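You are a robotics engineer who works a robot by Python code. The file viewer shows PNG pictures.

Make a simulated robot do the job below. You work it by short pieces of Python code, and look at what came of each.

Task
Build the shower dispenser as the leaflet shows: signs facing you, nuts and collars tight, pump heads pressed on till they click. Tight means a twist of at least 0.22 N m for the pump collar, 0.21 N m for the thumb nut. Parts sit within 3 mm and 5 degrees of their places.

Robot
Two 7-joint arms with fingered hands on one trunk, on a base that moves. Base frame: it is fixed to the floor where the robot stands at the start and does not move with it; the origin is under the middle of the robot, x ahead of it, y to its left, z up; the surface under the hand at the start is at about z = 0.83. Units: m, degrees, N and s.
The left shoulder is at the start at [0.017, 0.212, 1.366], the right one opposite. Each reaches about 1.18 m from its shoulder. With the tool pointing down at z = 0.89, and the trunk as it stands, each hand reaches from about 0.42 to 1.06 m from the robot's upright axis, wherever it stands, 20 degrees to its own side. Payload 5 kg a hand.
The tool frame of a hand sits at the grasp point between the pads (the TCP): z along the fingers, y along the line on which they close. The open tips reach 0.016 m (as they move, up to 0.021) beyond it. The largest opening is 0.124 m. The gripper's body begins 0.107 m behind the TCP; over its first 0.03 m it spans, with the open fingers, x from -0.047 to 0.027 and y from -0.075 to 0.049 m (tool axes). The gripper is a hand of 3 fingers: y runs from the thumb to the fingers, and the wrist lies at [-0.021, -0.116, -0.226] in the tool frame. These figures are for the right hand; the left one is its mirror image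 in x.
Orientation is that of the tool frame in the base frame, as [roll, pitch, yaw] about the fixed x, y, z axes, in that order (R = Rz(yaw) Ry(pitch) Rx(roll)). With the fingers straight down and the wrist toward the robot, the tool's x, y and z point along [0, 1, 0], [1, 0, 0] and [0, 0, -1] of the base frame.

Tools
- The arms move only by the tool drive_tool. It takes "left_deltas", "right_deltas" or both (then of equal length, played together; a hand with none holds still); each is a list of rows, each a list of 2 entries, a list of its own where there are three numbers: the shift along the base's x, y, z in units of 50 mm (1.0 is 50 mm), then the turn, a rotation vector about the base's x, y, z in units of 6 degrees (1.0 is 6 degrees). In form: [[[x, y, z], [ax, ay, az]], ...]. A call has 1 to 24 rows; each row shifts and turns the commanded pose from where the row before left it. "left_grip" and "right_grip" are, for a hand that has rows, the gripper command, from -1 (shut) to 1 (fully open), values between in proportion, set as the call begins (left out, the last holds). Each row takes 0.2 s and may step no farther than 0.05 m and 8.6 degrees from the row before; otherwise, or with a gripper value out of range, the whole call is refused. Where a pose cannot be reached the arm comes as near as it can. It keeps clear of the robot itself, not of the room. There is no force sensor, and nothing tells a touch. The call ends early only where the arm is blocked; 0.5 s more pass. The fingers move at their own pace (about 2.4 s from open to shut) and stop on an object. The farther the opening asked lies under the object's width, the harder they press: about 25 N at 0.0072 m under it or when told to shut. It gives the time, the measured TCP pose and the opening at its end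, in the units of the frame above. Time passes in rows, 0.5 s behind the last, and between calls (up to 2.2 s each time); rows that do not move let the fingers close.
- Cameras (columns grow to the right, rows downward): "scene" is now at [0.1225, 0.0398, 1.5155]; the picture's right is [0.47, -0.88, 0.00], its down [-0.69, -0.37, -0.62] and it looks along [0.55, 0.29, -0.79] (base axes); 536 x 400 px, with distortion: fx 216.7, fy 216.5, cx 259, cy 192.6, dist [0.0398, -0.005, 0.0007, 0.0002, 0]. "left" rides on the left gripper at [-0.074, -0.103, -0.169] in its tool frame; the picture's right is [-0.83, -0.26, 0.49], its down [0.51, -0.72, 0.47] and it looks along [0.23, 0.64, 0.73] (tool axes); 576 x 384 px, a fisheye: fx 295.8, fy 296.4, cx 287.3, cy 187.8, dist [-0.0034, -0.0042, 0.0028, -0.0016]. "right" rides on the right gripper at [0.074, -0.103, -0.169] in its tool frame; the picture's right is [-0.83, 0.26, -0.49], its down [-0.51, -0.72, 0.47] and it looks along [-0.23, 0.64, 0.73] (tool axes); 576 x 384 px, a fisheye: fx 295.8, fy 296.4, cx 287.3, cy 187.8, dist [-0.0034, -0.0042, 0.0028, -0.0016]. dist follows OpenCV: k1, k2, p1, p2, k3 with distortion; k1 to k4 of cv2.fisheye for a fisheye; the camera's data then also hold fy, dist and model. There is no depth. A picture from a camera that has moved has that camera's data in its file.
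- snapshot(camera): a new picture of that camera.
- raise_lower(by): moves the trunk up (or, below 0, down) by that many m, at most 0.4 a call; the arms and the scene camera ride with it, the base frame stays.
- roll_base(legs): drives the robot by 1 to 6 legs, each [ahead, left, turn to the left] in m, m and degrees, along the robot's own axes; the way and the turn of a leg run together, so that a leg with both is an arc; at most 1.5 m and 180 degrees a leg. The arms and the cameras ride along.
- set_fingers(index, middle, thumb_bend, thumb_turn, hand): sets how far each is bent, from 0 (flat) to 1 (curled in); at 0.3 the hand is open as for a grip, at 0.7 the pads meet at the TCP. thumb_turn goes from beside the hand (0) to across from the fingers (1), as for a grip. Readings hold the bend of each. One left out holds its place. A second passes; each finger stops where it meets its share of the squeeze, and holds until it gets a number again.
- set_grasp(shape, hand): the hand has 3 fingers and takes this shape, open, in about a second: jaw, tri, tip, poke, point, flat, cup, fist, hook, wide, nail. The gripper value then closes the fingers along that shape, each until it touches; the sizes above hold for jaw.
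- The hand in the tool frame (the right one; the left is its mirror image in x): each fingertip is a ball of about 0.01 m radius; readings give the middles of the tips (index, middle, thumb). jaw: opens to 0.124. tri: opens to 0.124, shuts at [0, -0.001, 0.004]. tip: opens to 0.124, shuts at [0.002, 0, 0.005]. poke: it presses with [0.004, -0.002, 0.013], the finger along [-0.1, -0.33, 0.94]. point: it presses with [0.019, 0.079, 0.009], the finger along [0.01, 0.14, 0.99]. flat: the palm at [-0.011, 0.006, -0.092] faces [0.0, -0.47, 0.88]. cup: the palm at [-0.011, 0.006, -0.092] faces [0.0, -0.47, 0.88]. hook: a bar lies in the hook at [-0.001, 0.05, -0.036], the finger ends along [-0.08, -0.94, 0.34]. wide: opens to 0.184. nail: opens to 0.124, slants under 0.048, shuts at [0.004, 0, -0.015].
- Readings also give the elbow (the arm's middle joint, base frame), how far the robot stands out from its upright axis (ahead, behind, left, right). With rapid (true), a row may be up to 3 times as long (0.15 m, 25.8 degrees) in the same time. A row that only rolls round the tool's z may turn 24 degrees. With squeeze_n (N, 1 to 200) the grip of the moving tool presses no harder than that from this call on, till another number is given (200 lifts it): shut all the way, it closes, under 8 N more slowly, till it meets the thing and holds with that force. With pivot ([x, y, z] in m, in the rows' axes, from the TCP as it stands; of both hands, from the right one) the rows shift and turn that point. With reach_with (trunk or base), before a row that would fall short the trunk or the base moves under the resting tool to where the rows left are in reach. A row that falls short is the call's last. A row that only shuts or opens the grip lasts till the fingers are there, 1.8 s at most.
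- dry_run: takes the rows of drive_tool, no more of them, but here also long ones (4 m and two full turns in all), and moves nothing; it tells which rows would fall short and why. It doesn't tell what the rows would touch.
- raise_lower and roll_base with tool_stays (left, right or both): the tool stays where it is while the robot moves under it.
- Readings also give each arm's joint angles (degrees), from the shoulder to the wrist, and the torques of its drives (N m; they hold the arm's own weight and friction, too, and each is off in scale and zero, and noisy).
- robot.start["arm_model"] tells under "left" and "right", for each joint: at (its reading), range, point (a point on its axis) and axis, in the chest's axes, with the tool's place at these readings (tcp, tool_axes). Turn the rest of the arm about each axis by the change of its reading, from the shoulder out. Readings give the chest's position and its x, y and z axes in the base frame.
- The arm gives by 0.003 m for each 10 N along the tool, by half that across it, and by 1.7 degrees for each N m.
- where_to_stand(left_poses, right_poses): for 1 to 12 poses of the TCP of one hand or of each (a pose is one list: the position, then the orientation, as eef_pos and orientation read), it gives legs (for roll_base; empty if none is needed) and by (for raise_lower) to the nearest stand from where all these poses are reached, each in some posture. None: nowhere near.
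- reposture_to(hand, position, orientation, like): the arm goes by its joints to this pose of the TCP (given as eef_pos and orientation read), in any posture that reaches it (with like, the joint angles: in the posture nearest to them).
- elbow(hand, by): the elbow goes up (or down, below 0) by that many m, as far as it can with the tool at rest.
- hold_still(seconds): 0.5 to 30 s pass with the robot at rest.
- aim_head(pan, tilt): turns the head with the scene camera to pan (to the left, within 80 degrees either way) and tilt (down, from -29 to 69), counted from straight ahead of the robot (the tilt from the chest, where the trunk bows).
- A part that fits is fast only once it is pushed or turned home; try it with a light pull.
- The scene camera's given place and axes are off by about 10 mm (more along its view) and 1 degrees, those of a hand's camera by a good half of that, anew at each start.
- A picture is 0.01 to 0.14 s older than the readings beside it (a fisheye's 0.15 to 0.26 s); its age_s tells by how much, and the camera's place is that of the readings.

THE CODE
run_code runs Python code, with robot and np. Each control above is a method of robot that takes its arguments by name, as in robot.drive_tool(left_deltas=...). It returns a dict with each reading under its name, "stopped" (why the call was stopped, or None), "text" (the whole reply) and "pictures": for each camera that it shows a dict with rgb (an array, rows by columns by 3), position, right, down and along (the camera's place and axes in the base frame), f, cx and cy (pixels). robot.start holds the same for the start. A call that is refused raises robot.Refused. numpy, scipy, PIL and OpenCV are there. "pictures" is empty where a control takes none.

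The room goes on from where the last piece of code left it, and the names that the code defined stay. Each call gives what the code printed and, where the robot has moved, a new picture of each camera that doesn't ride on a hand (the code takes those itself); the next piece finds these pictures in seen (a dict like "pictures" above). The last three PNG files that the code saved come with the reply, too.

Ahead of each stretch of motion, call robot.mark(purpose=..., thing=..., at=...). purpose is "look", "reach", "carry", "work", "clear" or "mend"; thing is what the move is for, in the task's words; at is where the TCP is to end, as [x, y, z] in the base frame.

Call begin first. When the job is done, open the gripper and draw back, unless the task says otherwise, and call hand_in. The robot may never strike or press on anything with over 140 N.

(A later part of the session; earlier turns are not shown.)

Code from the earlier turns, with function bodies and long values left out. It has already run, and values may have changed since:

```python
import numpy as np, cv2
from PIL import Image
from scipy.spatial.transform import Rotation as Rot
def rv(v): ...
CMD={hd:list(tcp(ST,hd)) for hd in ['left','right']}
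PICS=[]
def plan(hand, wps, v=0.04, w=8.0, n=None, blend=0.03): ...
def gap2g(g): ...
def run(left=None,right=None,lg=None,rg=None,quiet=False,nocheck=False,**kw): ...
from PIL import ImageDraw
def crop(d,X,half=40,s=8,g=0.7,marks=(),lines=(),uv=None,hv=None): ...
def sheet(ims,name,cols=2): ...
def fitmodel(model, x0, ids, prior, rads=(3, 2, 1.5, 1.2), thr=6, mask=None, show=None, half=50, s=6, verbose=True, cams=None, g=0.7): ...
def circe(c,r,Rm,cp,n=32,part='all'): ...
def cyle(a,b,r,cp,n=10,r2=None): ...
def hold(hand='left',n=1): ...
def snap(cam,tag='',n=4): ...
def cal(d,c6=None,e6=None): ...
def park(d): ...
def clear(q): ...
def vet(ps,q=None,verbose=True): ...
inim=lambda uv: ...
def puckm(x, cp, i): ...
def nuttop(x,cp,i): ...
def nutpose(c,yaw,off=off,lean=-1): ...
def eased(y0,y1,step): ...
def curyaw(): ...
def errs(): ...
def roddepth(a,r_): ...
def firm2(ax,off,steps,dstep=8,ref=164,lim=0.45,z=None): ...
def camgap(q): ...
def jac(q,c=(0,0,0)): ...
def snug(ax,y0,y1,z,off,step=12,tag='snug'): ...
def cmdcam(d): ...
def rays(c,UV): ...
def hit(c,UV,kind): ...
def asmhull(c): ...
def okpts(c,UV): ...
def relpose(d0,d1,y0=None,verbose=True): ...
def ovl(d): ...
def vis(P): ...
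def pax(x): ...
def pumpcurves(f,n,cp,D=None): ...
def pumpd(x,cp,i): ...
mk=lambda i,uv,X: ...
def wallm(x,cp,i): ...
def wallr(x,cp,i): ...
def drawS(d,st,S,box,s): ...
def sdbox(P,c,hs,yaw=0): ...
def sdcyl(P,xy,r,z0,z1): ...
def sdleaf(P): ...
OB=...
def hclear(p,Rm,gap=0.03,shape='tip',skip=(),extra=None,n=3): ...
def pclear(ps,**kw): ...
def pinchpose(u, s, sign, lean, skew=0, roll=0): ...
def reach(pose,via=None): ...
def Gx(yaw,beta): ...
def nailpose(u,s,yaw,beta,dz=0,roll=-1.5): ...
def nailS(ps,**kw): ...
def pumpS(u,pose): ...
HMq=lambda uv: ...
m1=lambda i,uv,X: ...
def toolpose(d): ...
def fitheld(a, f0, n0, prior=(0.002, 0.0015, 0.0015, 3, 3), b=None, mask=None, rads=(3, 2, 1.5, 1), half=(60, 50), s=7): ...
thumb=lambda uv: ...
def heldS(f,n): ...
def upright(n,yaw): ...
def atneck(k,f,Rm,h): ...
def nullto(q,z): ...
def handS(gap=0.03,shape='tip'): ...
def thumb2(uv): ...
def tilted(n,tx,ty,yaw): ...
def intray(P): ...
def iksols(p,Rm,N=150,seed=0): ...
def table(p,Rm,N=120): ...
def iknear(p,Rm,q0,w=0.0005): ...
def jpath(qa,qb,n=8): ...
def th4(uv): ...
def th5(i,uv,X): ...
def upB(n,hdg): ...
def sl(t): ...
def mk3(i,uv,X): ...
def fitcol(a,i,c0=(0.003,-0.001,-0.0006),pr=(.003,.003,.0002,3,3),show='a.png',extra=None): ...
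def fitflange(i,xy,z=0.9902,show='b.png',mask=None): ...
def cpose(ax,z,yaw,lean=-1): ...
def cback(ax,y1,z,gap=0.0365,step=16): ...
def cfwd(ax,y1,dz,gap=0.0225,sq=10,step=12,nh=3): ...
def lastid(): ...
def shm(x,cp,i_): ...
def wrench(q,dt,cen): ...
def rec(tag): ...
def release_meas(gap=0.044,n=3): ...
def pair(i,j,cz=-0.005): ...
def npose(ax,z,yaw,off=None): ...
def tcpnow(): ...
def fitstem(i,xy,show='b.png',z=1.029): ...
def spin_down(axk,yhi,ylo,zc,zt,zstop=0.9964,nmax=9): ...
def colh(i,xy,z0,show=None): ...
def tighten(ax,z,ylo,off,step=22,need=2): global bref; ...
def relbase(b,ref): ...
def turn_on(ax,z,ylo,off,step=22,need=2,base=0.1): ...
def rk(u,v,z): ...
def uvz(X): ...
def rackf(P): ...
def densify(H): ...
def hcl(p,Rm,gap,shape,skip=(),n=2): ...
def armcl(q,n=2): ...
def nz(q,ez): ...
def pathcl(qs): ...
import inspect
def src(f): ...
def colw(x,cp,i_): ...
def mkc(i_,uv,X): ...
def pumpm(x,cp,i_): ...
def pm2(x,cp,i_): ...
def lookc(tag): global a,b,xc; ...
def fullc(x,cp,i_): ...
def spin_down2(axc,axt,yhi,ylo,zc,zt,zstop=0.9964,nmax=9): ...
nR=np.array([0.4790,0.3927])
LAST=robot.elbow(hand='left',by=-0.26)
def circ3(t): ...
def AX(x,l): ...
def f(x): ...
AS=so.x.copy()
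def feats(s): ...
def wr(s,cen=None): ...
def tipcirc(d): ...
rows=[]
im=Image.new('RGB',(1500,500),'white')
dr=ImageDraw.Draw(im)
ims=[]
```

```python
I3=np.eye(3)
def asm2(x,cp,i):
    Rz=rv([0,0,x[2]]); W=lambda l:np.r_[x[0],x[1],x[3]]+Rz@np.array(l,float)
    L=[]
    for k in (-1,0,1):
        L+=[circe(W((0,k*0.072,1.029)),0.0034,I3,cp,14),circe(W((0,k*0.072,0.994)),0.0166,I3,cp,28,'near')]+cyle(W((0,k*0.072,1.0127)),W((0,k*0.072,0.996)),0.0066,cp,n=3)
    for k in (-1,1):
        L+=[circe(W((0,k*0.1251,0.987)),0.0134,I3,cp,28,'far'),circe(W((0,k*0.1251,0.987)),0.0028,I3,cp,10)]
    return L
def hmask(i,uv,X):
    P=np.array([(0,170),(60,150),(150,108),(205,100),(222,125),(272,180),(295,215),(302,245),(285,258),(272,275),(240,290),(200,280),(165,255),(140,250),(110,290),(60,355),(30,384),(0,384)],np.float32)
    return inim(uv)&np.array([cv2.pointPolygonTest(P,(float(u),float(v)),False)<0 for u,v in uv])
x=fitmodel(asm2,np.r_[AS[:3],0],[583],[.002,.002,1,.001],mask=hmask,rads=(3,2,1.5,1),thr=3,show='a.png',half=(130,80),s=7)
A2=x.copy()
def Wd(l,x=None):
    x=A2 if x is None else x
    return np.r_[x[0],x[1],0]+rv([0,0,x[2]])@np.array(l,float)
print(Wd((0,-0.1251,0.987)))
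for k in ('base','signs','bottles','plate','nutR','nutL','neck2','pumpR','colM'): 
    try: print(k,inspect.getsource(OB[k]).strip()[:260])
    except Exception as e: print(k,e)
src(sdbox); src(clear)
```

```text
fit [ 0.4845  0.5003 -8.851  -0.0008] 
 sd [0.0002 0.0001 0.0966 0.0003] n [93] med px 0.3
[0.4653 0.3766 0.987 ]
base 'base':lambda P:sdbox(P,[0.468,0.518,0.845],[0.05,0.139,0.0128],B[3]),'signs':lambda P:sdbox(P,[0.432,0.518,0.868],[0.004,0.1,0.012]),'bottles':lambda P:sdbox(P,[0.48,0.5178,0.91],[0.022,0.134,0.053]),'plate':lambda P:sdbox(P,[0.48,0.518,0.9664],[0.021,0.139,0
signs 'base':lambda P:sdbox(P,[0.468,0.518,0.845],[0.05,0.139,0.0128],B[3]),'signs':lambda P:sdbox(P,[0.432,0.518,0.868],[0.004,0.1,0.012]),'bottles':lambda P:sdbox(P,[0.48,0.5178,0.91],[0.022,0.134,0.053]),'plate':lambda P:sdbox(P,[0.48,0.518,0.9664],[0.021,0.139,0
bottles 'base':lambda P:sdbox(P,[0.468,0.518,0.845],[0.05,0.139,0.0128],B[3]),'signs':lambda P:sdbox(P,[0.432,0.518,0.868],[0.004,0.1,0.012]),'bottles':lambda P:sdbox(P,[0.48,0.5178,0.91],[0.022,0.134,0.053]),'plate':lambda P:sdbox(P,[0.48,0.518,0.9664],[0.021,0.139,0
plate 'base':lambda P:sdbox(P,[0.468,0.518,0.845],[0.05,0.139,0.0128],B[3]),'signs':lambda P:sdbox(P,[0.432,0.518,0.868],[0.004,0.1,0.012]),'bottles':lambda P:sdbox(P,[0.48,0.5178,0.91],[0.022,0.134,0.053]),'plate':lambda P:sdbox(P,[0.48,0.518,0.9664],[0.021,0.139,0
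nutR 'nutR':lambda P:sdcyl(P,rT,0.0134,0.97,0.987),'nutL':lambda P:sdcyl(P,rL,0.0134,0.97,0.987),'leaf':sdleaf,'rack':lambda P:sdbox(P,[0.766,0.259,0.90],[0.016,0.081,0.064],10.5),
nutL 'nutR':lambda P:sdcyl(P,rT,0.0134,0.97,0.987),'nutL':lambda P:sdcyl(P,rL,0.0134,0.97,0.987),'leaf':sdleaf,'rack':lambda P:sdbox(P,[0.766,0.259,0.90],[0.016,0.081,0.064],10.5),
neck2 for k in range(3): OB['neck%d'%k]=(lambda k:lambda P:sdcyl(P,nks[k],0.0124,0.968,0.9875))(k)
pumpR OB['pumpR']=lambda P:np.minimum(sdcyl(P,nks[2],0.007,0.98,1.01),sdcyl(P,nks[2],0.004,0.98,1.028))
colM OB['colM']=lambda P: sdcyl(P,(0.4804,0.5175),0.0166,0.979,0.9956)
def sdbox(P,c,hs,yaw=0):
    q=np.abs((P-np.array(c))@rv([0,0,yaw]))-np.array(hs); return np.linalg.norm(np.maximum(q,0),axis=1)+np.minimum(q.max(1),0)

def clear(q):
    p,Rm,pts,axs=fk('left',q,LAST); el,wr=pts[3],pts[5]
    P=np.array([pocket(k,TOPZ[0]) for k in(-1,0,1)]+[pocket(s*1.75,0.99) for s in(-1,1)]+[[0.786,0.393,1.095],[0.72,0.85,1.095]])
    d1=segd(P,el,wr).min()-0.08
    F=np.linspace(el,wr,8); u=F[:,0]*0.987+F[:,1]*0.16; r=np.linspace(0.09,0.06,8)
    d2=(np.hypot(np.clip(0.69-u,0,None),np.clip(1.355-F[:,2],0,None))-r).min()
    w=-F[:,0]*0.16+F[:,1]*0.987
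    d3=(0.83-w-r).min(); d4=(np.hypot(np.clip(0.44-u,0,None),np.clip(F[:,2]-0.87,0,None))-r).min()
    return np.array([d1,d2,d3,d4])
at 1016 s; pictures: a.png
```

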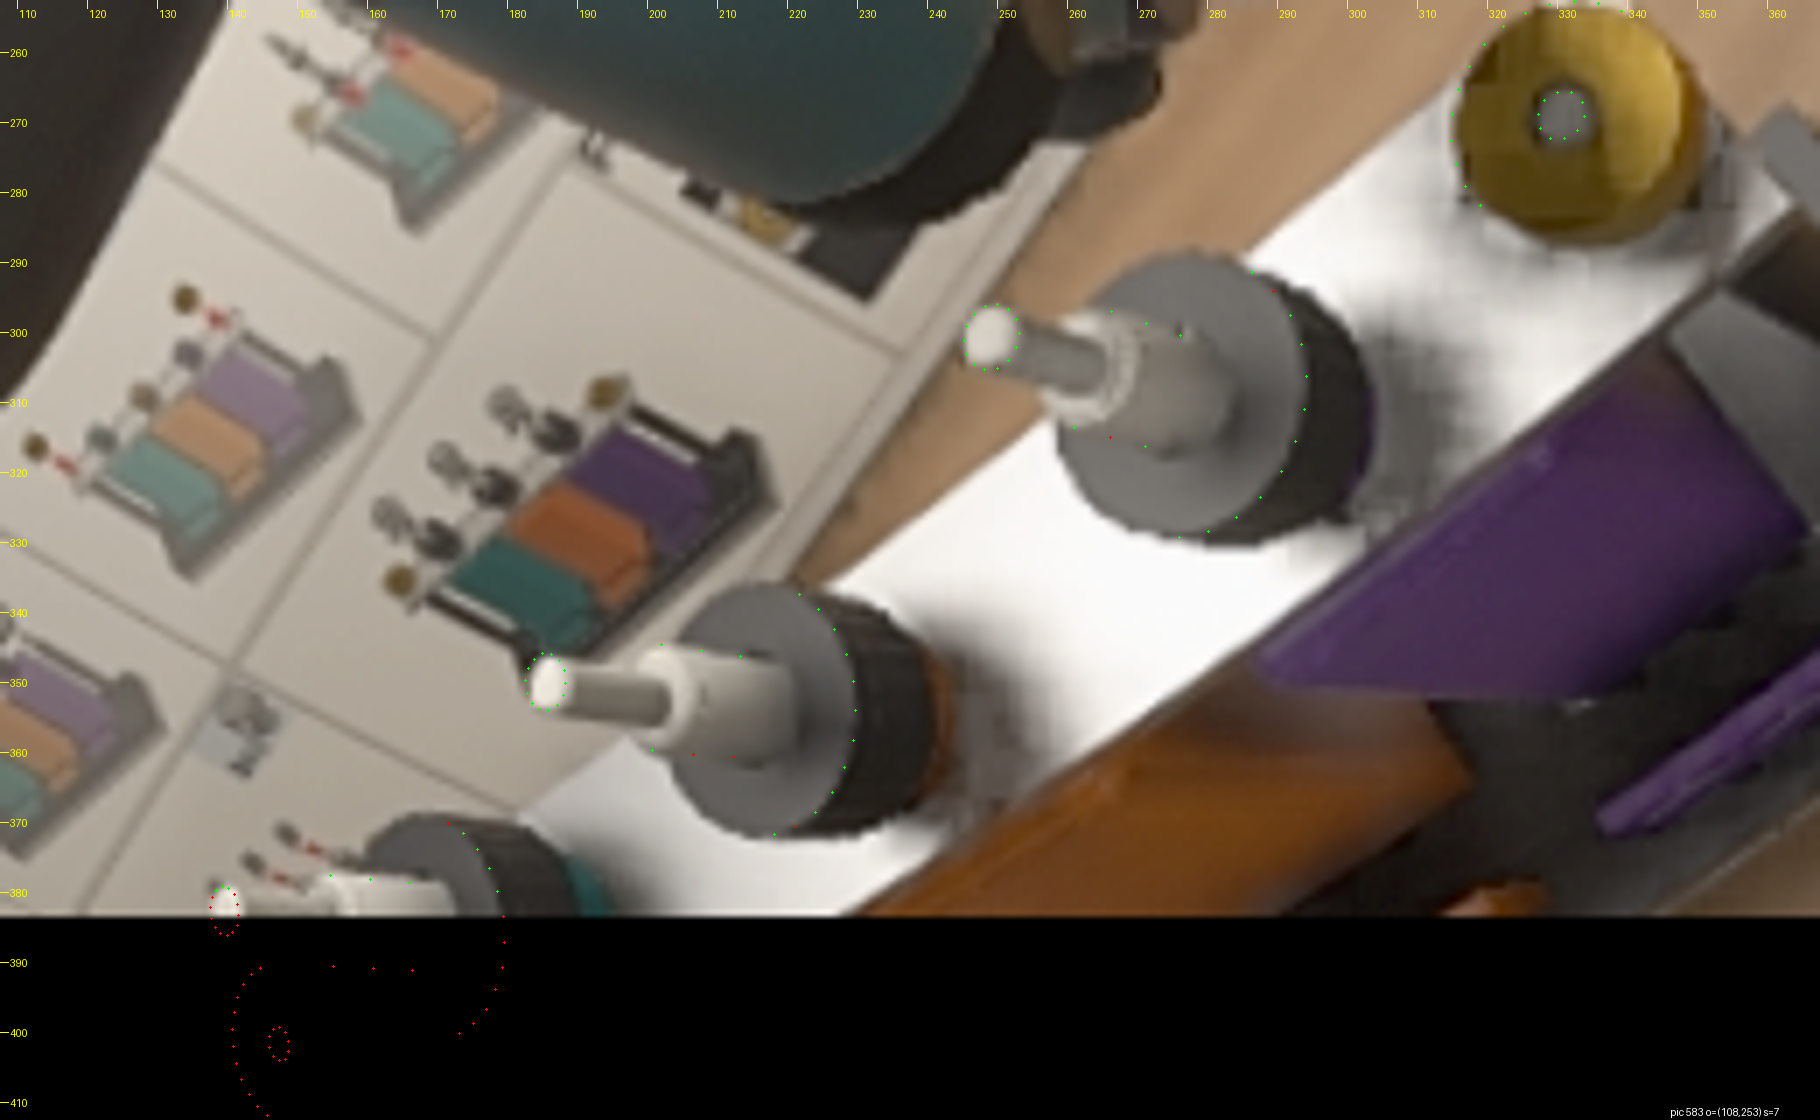

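```python
A2=np.array([0.4845,0.5007,-8.85])
def setOB():
    x=A2.copy(); W=lambda *l:Wd(l,x); yw=x[2]
    OB['base']=lambda P:sdbox(P,W(-0.0118,0,0.8438),[0.051,0.141,0.0138],yw)
    OB['signs']=lambda P:sdbox(P,W(-0.048,0,0.868),[0.004,0.1,0.012],yw)
    OB['bottles']=lambda P:sdbox(P,W(0,0,0.91),[0.022,0.134,0.053],yw)
    OB['plate']=lambda P:sdbox(P,W(0,0,0.9664),[0.021,0.139,0.002],yw)
    for nm,k in (('R',-1),('L',1)): OB['nut'+nm]=(lambda k:lambda P:sdcyl(P,W(0,k*0.1251,0),0.0134,0.97,0.987))(k)
    for nm,k in (('R',-1),('M',0),('L',1)):
        OB['col'+nm]=(lambda k:lambda P:sdcyl(P,W(0,k*0.072,0),0.0167,0.97,0.9945))(k)
        OB['pump'+nm]=(lambda k:lambda P:np.minimum(sdcyl(P,W(0,k*0.072,0),0.0068,0.98,1.0127),sdcyl(P,W(0,k*0.072,0),0.0036,0.98,1.029)))(k)
    for k in range(3): OB.pop('neck%d'%k,None)
setOB()
nR=Wd((0,-0.1251,0))[:2]
axn=nR-np.array([0.0008,0.0036]); offw=np.array([-0.0002,-0.0015,0]); zn=0.9893
wps=[npose(axn+[0.008,0],1.022,84,offw),npose(axn,1.008,95,offw),npose(axn,zn,95,offw)]
ps=plan('left',wps,v=0.009,w=6,blend=0.005)
print(len(ps),pclear([(p+[0.0008,0.0036,-0.0028],Rm) for p,Rm in ps],gap=0.04,shape='jaw'))
assert vet(ps)
robot.mark(purpose='reach',thing='right thumb nut',at=npose(nR,0.9865,95)[0].round(4).tolist())
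run(left=ps[:-3]+[ps[-4]]*0,lg=gap2g(0.040),squeeze_n=200,quiet=True); print(LAST['left_finger_gap'],LAST['left_eef_pos'])
assert LAST['left_finger_gap']>0.036
run(left=ps[-3:]+[ps[-1]]*2)
def nutlook(c):
    a=snap('left','at nut')
    x=fitmodel(puckm,np.r_[c,0.987,0.0134,0.0105,0.0028],[a['id']],(.002,.002,.0001,.0001,.0002,.0002),rads=(3,2,1.5,1),thr=3,mask=lambda i,uv,X:(uv[:,1]<262)&(uv[:,0]>256),verbose=False,show='a.png',half=34,s=11)
    tp,Rt=toolpose(a); nt=Rt.T@(x[:3]-tp); pc_,Rc_=CMD['left']
    print(x[:2].round(4),'nut in tool',nt.round(4),'in cmd frame',(pc_+Rc_@nt).round(4)); return nt,pc_+Rc_@nt
nt,ncmd=nutlook(nR)
```

```text
9 [(0.0044, 'plate', 16, 8), (0.0055, 'nutR', 5, 7), (0.0092, 'bottles', 16, 8), (0.0133, 'colR', 16, 6)]
rows 9 clear asm/shelf/wall/table [0.157 0.199 0.193 0.235] err 0.0 margin [ 66.  60. 130.   6. 107.  24. 149.] end [ -0.  37.  14. 138.  31. -89.  23.] [-0.02  0.51  0.99]
0.0384 [0.4678, 0.3773, 1.006]
left t 1018.4 pos [0.4659 0.3779 0.9865] err mm [-0.   4.1 -2.8] ori [179.1, -0.2, 94.9] err [ 0.19  0.12 -0.1 ] gap 0.0384 elbow [-0.0235, 0.5081, 0.9911]
pic 585 left at nut
[0.4633 0.3759] nut in tool [-0.0016 -0.0022 -0.0002] in cmd frame [0.4639 0.372  0.9895]
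at 1018 s; pictures: scene, a.png
```

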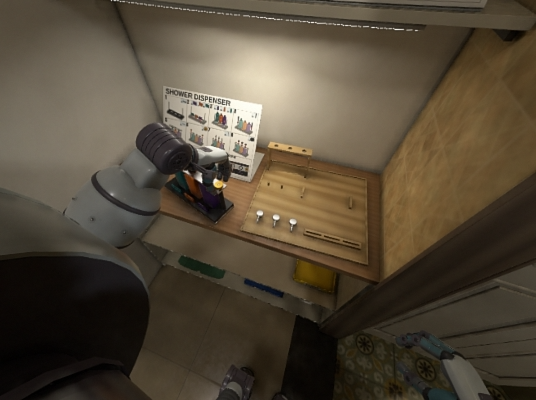

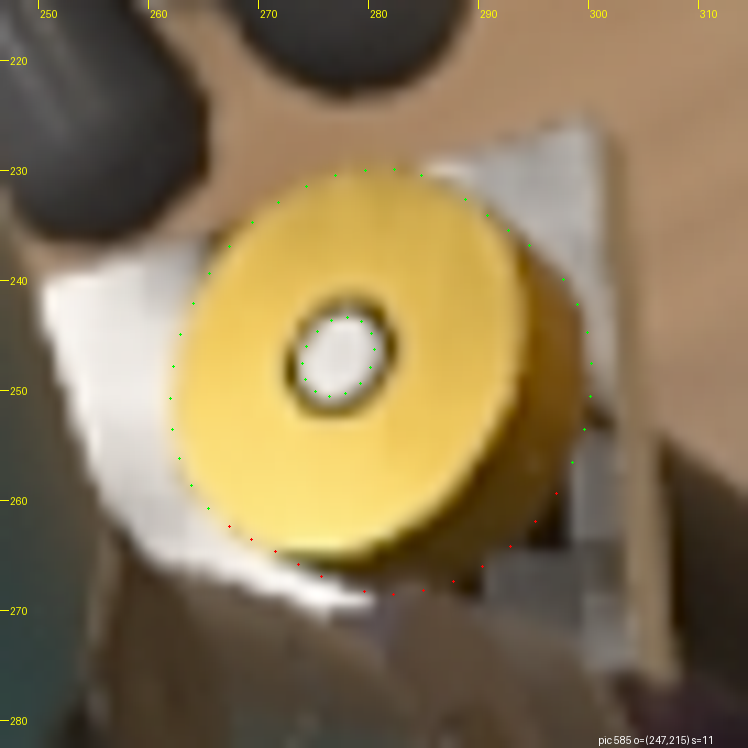

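```python
axn=ncmd[:2].copy(); offw=np.array([0.0004,-0.0016,0])
robot.mark(purpose='work',thing='right thumb nut',at=npose(nR,0.9865,70)[0].round(4).tolist())
bref=park(snap('right',n=2))
run(left=[npose(axn,zn,95,offw)]*5,lg=-1,squeeze_n=200,quiet=True)
def rep2(tag=''):
    dt,w,sdz=wr(LAST); Rm=tcpnow()[1]; c3=circ3(LAST['left_fingertips']); e=errs(); b=park(snap('right','side',n=2)); bm=relbase(b,bref['id'])
    print(tag,'yaw %.0f lag %.1f'%(curyaw(),e[1][2]),e[0],'Ft',(Rm.T@w[:3]).round(1),'Mz %.2f'%w[5],c3,(np.array(LAST['left_fingertips'])[:,:2]*1000).round(1).tolist(),LAST['left_finger_gap'],bm)
    return w,c3,bm
w,c3,bm=rep2('grip')
y=95
for k in range(6):
    run(left=[npose(axn,zn,y-3.5,offw),npose(axn,zn,y-7,offw)],quiet=True); y-=7
    w,c3,bm=rep2()
    if w[5]<-0.34 or c3[2]<19.6 or np.linalg.norm(w[:2])>8.5 or np.abs(bm).max()>0.6: break
```

```text
pic 586 right 
pic 587 right side
grip yaw 95 lag -0.1 [-1.8  3.2 -2.6] Ft [0.6 3.3 0. ] Mz 0.00 [ 8.2  0.7 23.5] [[-9.4, 16.3], [15.6, 23.0], [0.1, -21.4]] 0.0268 [-0.    0.01]
pic 588 right side
 yaw 88 lag 0.2 [-2.3  3.8 -2.9] Ft [1.9 5.5 0. ] Mz 0.00 [ 4.7 -0.  20.3] [[-9.2, 14.7], [16.3, 16.6], [-0.6, -19.6]] 0.0209 [-0.01  0.21]
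pic 589 right side
 yaw 81 lag 0.3 [-2.3  4.2 -2.8] Ft [2.7 5.  0. ] Mz -0.04 [ 4.8 -0.8 20.9] [[-9.2, 14.7], [16.3, 16.6], [-2.0, -20.5]] 0.0207 [-0.02  0.1 ]
pic 590 right side
 yaw 74 lag 0.3 [-2.3  1.9 -2.4] Ft [4.9 7.3 0. ] Mz 0.02 [ 4.8 -0.2 19.9] [[-9.8, 13.3], [14.1, 17.4], [-2.7, -18.7]] 0.0195 [ 0.01 -0.01]
at 1022 s; pictures: scene
```

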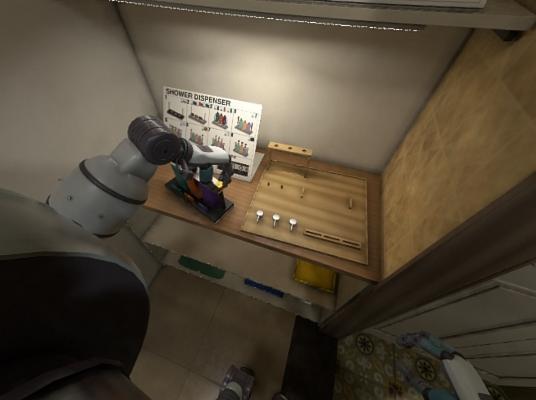

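```python
a=snap('left','grip look'); b=park(snap('right','side',n=6))
print(LAST['left_bend'],LAST['left_fingertips'],LAST['left_joint torques'])
sheet([crop(a,np.r_[nR,0.987],45,10),crop(PICS[585],np.r_[nR,0.987],45,10),crop(b,np.r_[nR,0.987],20,22,lines=tipcirc(b)),crop(PICS[587],np.r_[nR,0.987],20,22)],'a.png')
```

```text
pic 591 left grip look
pic 592 right side
[0.69, 0.67, 0.63, 1.0] [[-0.0098, 0.0133, 0.0035], [0.0141, 0.0174, 0.0022], [-0.0027, -0.0187, 0.0028]] [14.08, 22.02, 13.93, 7.48, -1.32, 2.59, 0.09]
at 1022 s; pictures: a.png
```

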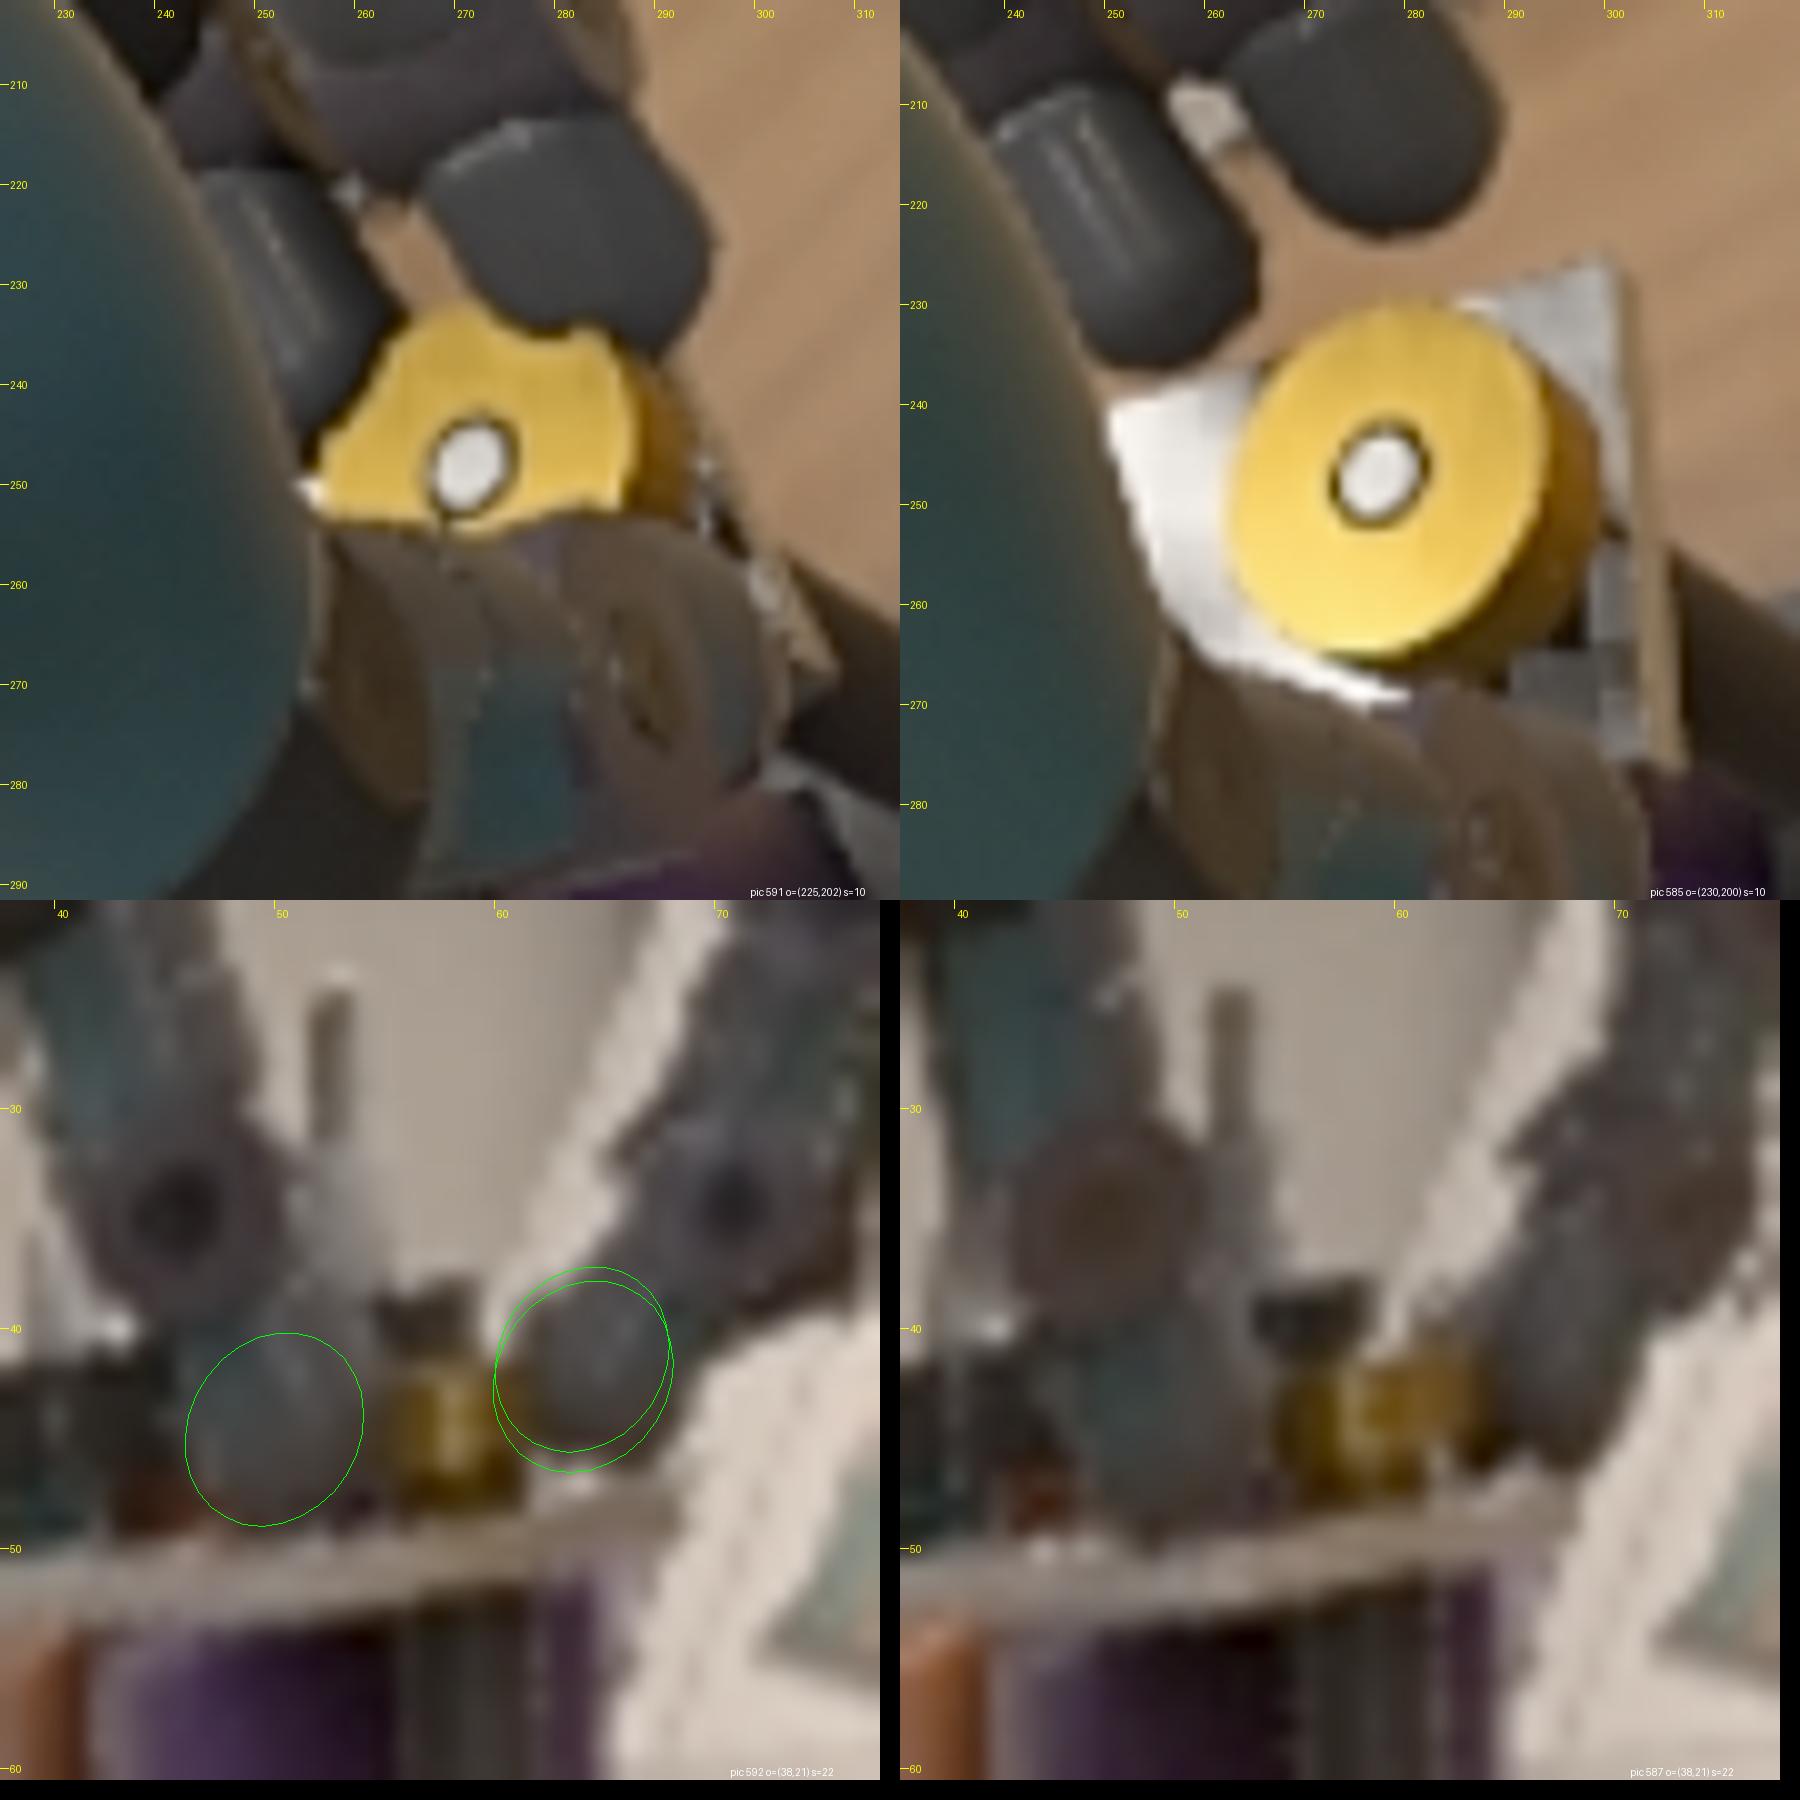

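```python
offw=np.array([0.0018,0.0003,0])
for k in range(4):
    run(left=[npose(axn,zn,y-3.5,offw),npose(axn,zn,y-7,offw)],quiet=True); y-=7
    w,c3,bm=rep2()
    if w[5]<-0.34 or c3[2]<17 or np.linalg.norm(w[:2])>9 or np.abs(bm).max()>0.6: break
a=snap('left','grip look')
sheet([crop(a,np.r_[nR,0.987],45,10)],'a.png')
```

```text
pic 593 right side
 yaw 67 lag 0.2 [-1.4  2.  -3. ] Ft [7.2 4.2 0. ] Mz 0.05 [ 6.1  0.9 20. ] [[-9.5, 13.4], [14.5, 19.1], [-3.1, -16.8]] 0.0198 [-0.01  0.01]
pic 594 right side
 yaw 60 lag 0.3 [-1.1  0.5 -3.5] Ft [ 7.6  2.6 -0. ] Mz -0.03 [ 7.3  0.2 20.3] [[-8.6, 12.7], [14.5, 19.1], [-4.2, -16.5]] 0.0199 [-0.05 -0.05]
pic 595 right side
 yaw 53 lag 0.3 [-1.7  0.1 -3.2] Ft [11.2  1.3 -0. ] Mz -0.16 [ 7.9  0.3 19.9] [[-8.3, 11.9], [14.5, 19.1], [-3.6, -15.9]] 0.0198 [0.   0.19]
pic 596 left grip look
at 1025 s; pictures: scene, a.png
```

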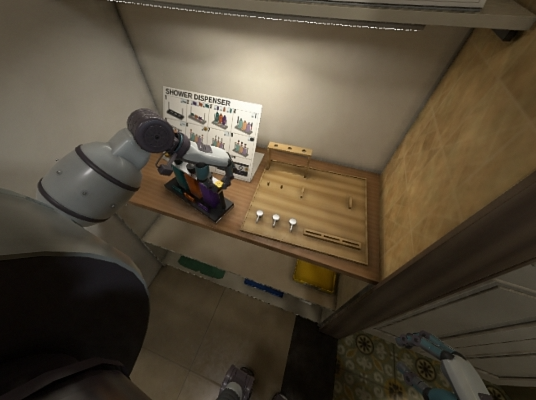

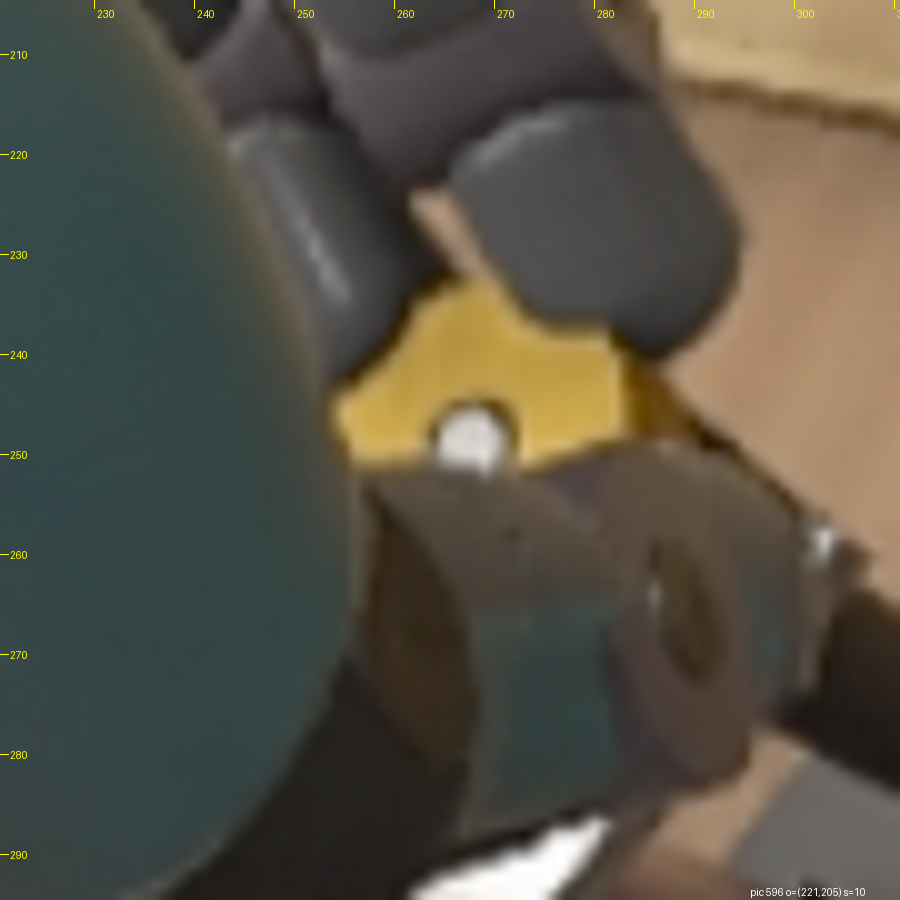

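```python
run(left=hold('left',4),lg=gap2g(0.040),quiet=True)
b=park(snap('right','side',n=4)); print(relbase(b,bref['id']),errs(),LAST['left_fingertips'])
nt,ncmd=nutlook(nR)
def tips_str(s): return (np.array(s['left_fingertips'])*1000).round(1).tolist()
for i in (224,227,230,232,234,236,238,320,324,327,330,331,451,452,453,455): 
    s=PICS[i]['st']; print(i,tips_str(s),s['left_bend'],s['left_finger_gap'])
sheet([crop(PICS[i],None,40,7,uv=(272,240)) for i in (225,239,325,331,456,596)],'b.png',cols=3)
```

```text
pic 597 right side
[-0.1  -0.01] (array([ 1.3,  4. , -2.8]), array([-0.26, -0.18,  0.  ])) [[-0.0088, 0.0302, 0.0054], [0.0146, 0.0299, 0.0056], [-0.0004, -0.0313, 0.0039]]
pic 598 left at nut
[0.4654 0.3758] nut in tool [ 0.0021  0.0007 -0.0001] in cmd frame [0.4644 0.372  0.9894]
224 [[-9.8, 19.2, 5.0], [16.1, 17.6, 5.4], [1.3, -21.0, 3.0]] [0.63, 0.65, 0.63, 1.0] 0.0172
227 [[-8.8, 17.5, 4.8], [14.9, 17.1, 5.3], [0.2, -19.2, 2.7]] [0.64, 0.65, 0.64, 1.0] 0.0172
230 [[-9.5, 15.7, 5.2], [16.0, 17.4, 4.8], [-1.2, -20.8, 3.6]] [0.66, 0.65, 0.64, 1.0] 0.0156
232 [[-8.4, 15.0, 4.8], [16.6, 17.1, 5.2], [-3.0, -21.1, 3.2]] [0.67, 0.66, 0.63, 1.0] 0.0166
234 [[-8.6, 14.3, 4.4], [16.6, 16.9, 4.5], [-4.2, -20.0, 2.9]] [0.68, 0.66, 0.63, 1.0] 0.0173
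236 [[-9.1, 12.6, 3.7], [15.1, 18.0, 5.7], [-0.7, -19.7, 3.5]] [0.69, 0.64, 0.63, 1.0] 0.0163
238 [[-8.6, 10.7, 3.9], [16.0, 17.7, 6.3], [-3.4, -18.6, 2.6]] [0.7, 0.64, 0.63, 1.0] 0.0159
320 [[-9.7, 17.4, 5.1], [16.1, 16.4, 4.1], [-2.4, -20.2, 2.7]] [0.65, 0.66, 0.64, 1.0] 0.0157
324 [[-9.0, 15.3, 5.2], [16.2, 16.5, 4.5], [-1.9, -20.2, 3.1]] [0.67, 0.65, 0.64, 1.0] 0.0154
327 [[-9.4, 10.1, 3.3], [16.2, 18.4, 5.0], [-1.2, -18.7, 3.4]] [0.7, 0.65, 0.64, 1.0] 0.015
330 [[-9.3, 18.0, 5.1], [14.7, 16.8, 5.6], [0.7, -20.8, 2.9]] [0.64, 0.65, 0.64, 1.0] 0.017
331 [[-9.7, 15.5, 4.4], [16.4, 17.0, 4.3], [-6.5, -17.1, 3.7]] [0.67, 0.66, 0.64, 0.99] 0.0168
451 [[-9.7, 17.1, 5.0], [16.3, 12.2, 3.7], [1.6, -22.7, 2.4]] [0.65, 0.69, 0.62, 1.0] 0.0151
452 [[-8.7, 18.2, 5.0], [15.1, 10.5, 3.6], [-3.6, -22.6, 2.8]] [0.64, 0.7, 0.62, 1.0] 0.0151
453 [[-7.5, 19.2, 6.0], [16.1, 9.8, 3.5], [-3.6, -22.6, 2.8]] [0.64, 0.7, 0.62, 1.0] 0.015
455 [[-6.0, 21.4, 6.1], [14.0, 8.9, 3.0], [2.8, -20.5, 2.3]] [0.61, 0.71, 0.62, 1.0] 0.0144
at 1027 s; pictures: scene, a.png, b.png
```

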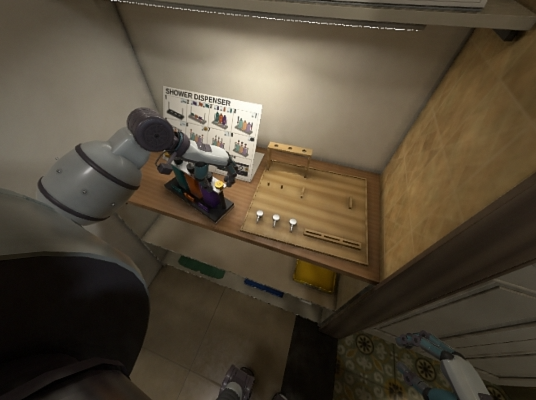

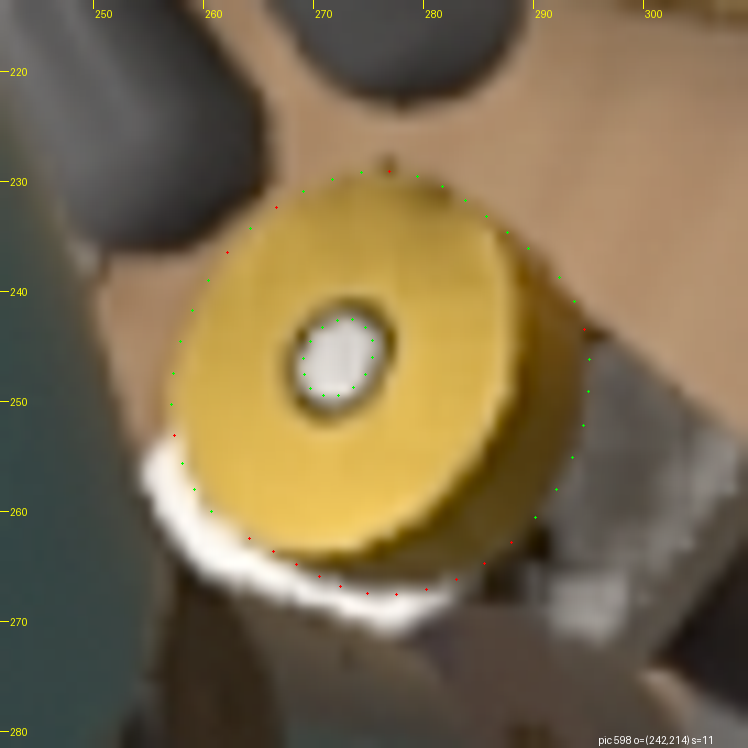

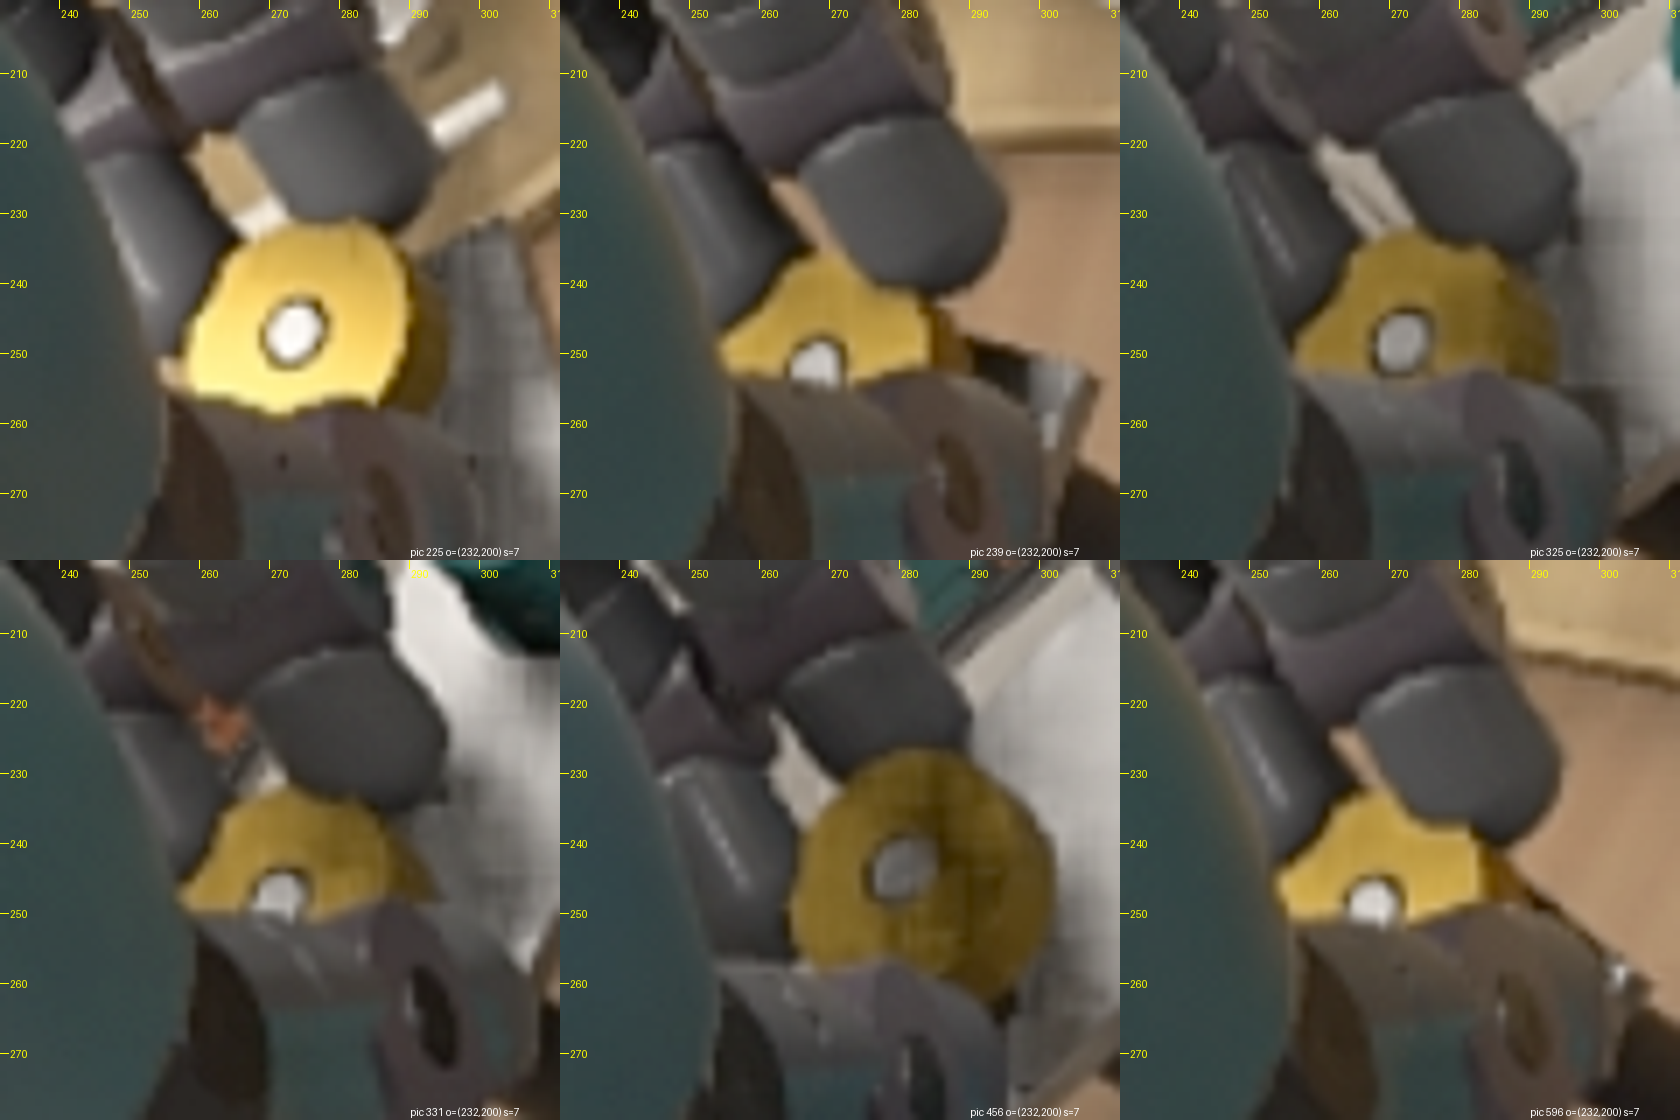

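```python
axn=np.array([0.4641,0.3720]); off0=offw.copy(); offw=np.array([-0.0027,-0.0016,0]); y0=curyaw(); y=99
ps=[nutpose(np.r_[axn,zn],y0+(y-y0)*t,off0+(offw-off0)*t,-1) for t in eased(y0,y,16)]
print(pclear([(p+[0.0005,0.004,-0.0028],Rm) for p,Rm in ps],gap=0.04,shape='jaw'))
run(left=ps+[ps[-1]]*2)
nt,ncmd=nutlook(nR)
```

```text
[(0.0035, 'plate', 16, 3), (0.0063, 'nutR', 5, 3), (0.0087, 'bottles', 16, 3), (0.0092, 'colR', 16, 3)]
left t 1028.0 pos [0.4666 0.3794 0.9866] err mm [ 1.3  4.5 -2.7] ori [179.0, 0.4, 98.9] err [-0.4  -0.06 -0.1 ] gap 0.0388 elbow [-0.0186, 0.5073, 0.9895]
pic 599 left at nut
[0.4642 0.3766] nut in tool [-0.0024 -0.0018 -0.0004] in cmd frame [0.4639 0.3723 0.9897]
at 1028 s; pictures: scene, a.png
```

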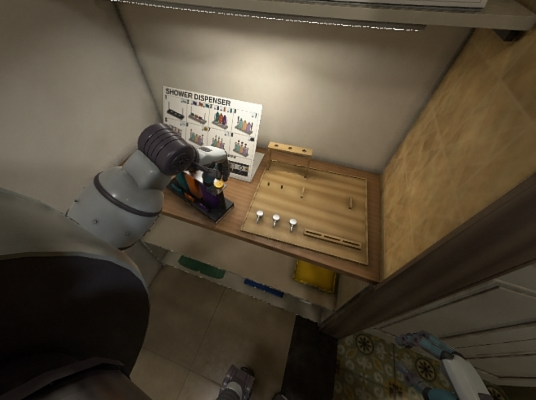

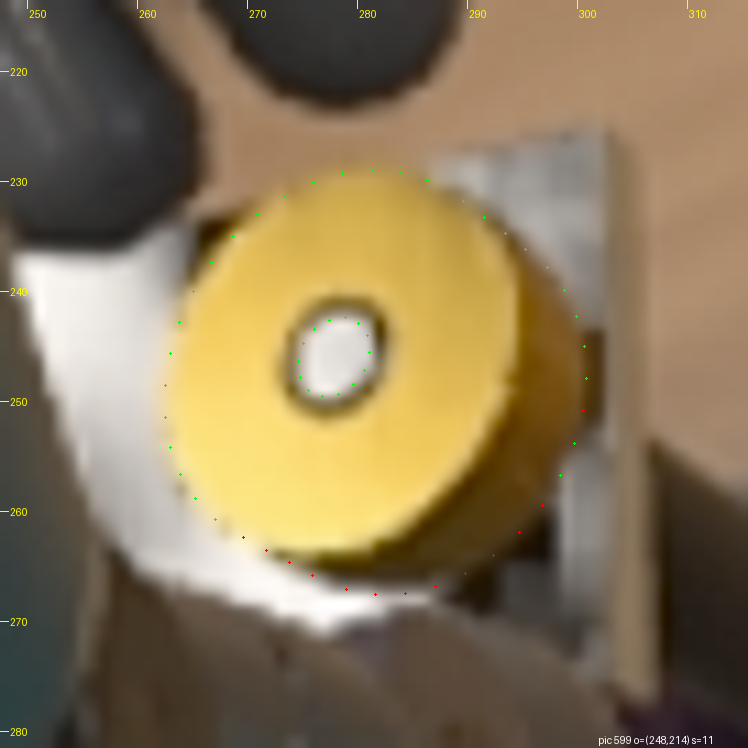

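```python
bref=park(snap('right',n=2))
run(left=hold('left',6),lg=-1,squeeze_n=200,quiet=True)
w,c3,bm=rep2('grip'); print(LAST['left_bend'])
a=snap('left','grip look'); sheet([crop(a,None,40,10,uv=(272,240))],'a.png')
```

```text
pic 600 right 
pic 601 right side
grip yaw 99 lag -0.1 [ 0.1  7.9 -1.8] Ft [-14.2  -0.9  -0. ] Mz 0.29 [-1.7  0.6 16.2] [[-7.3, 15.8], [14.5, -0.3], [7.0, -13.1]] 0.0059 [0.  0.5]
[0.66, 0.73, 0.66, 1.0]
pic 602 left grip look
at 1031 s; pictures: scene, a.png
```

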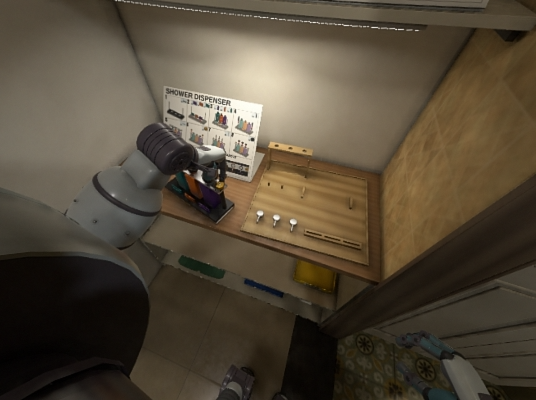

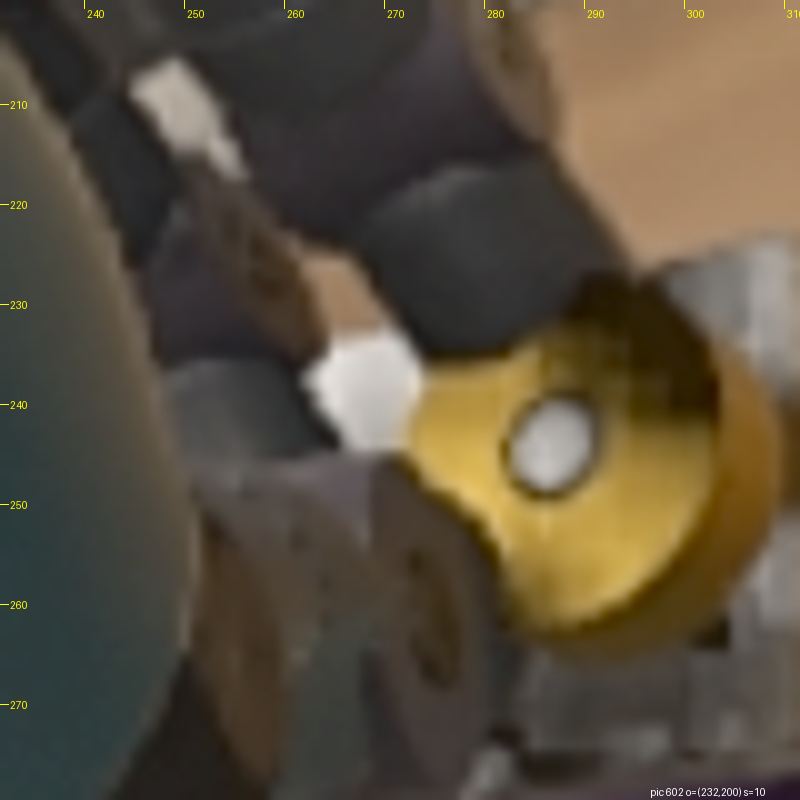

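```python
run(left=hold('left',5),lg=gap2g(0.040),quiet=True)
b=park(snap('right','side',n=4)); print(relbase(b,bref['id']),relbase(b,586),errs(),LAST['left_fingertips'])
nt,ncmd=nutlook(nR)
sheet([crop(PICS[i],np.r_[nR,0.98],20,22) for i in (600,601,b['id'],575)],'b.png')
```

```text
pic 603 right side
[-0.08 -0.1 ] [0.05 0.05] (array([ 2.3,  4.2, -2.4]), array([-0.08, -0.11,  0.  ])) [[-0.0094, 0.0297, 0.0052], [0.0154, 0.0299, 0.0047], [-0.0006, -0.0305, 0.0041]]
pic 604 left at nut
[0.4654 0.3755] nut in tool [-0.0038 -0.0018  0.0002] in cmd frame [0.4641 0.3709 0.9891]
at 1033 s; pictures: scene, a.png, b.png
```

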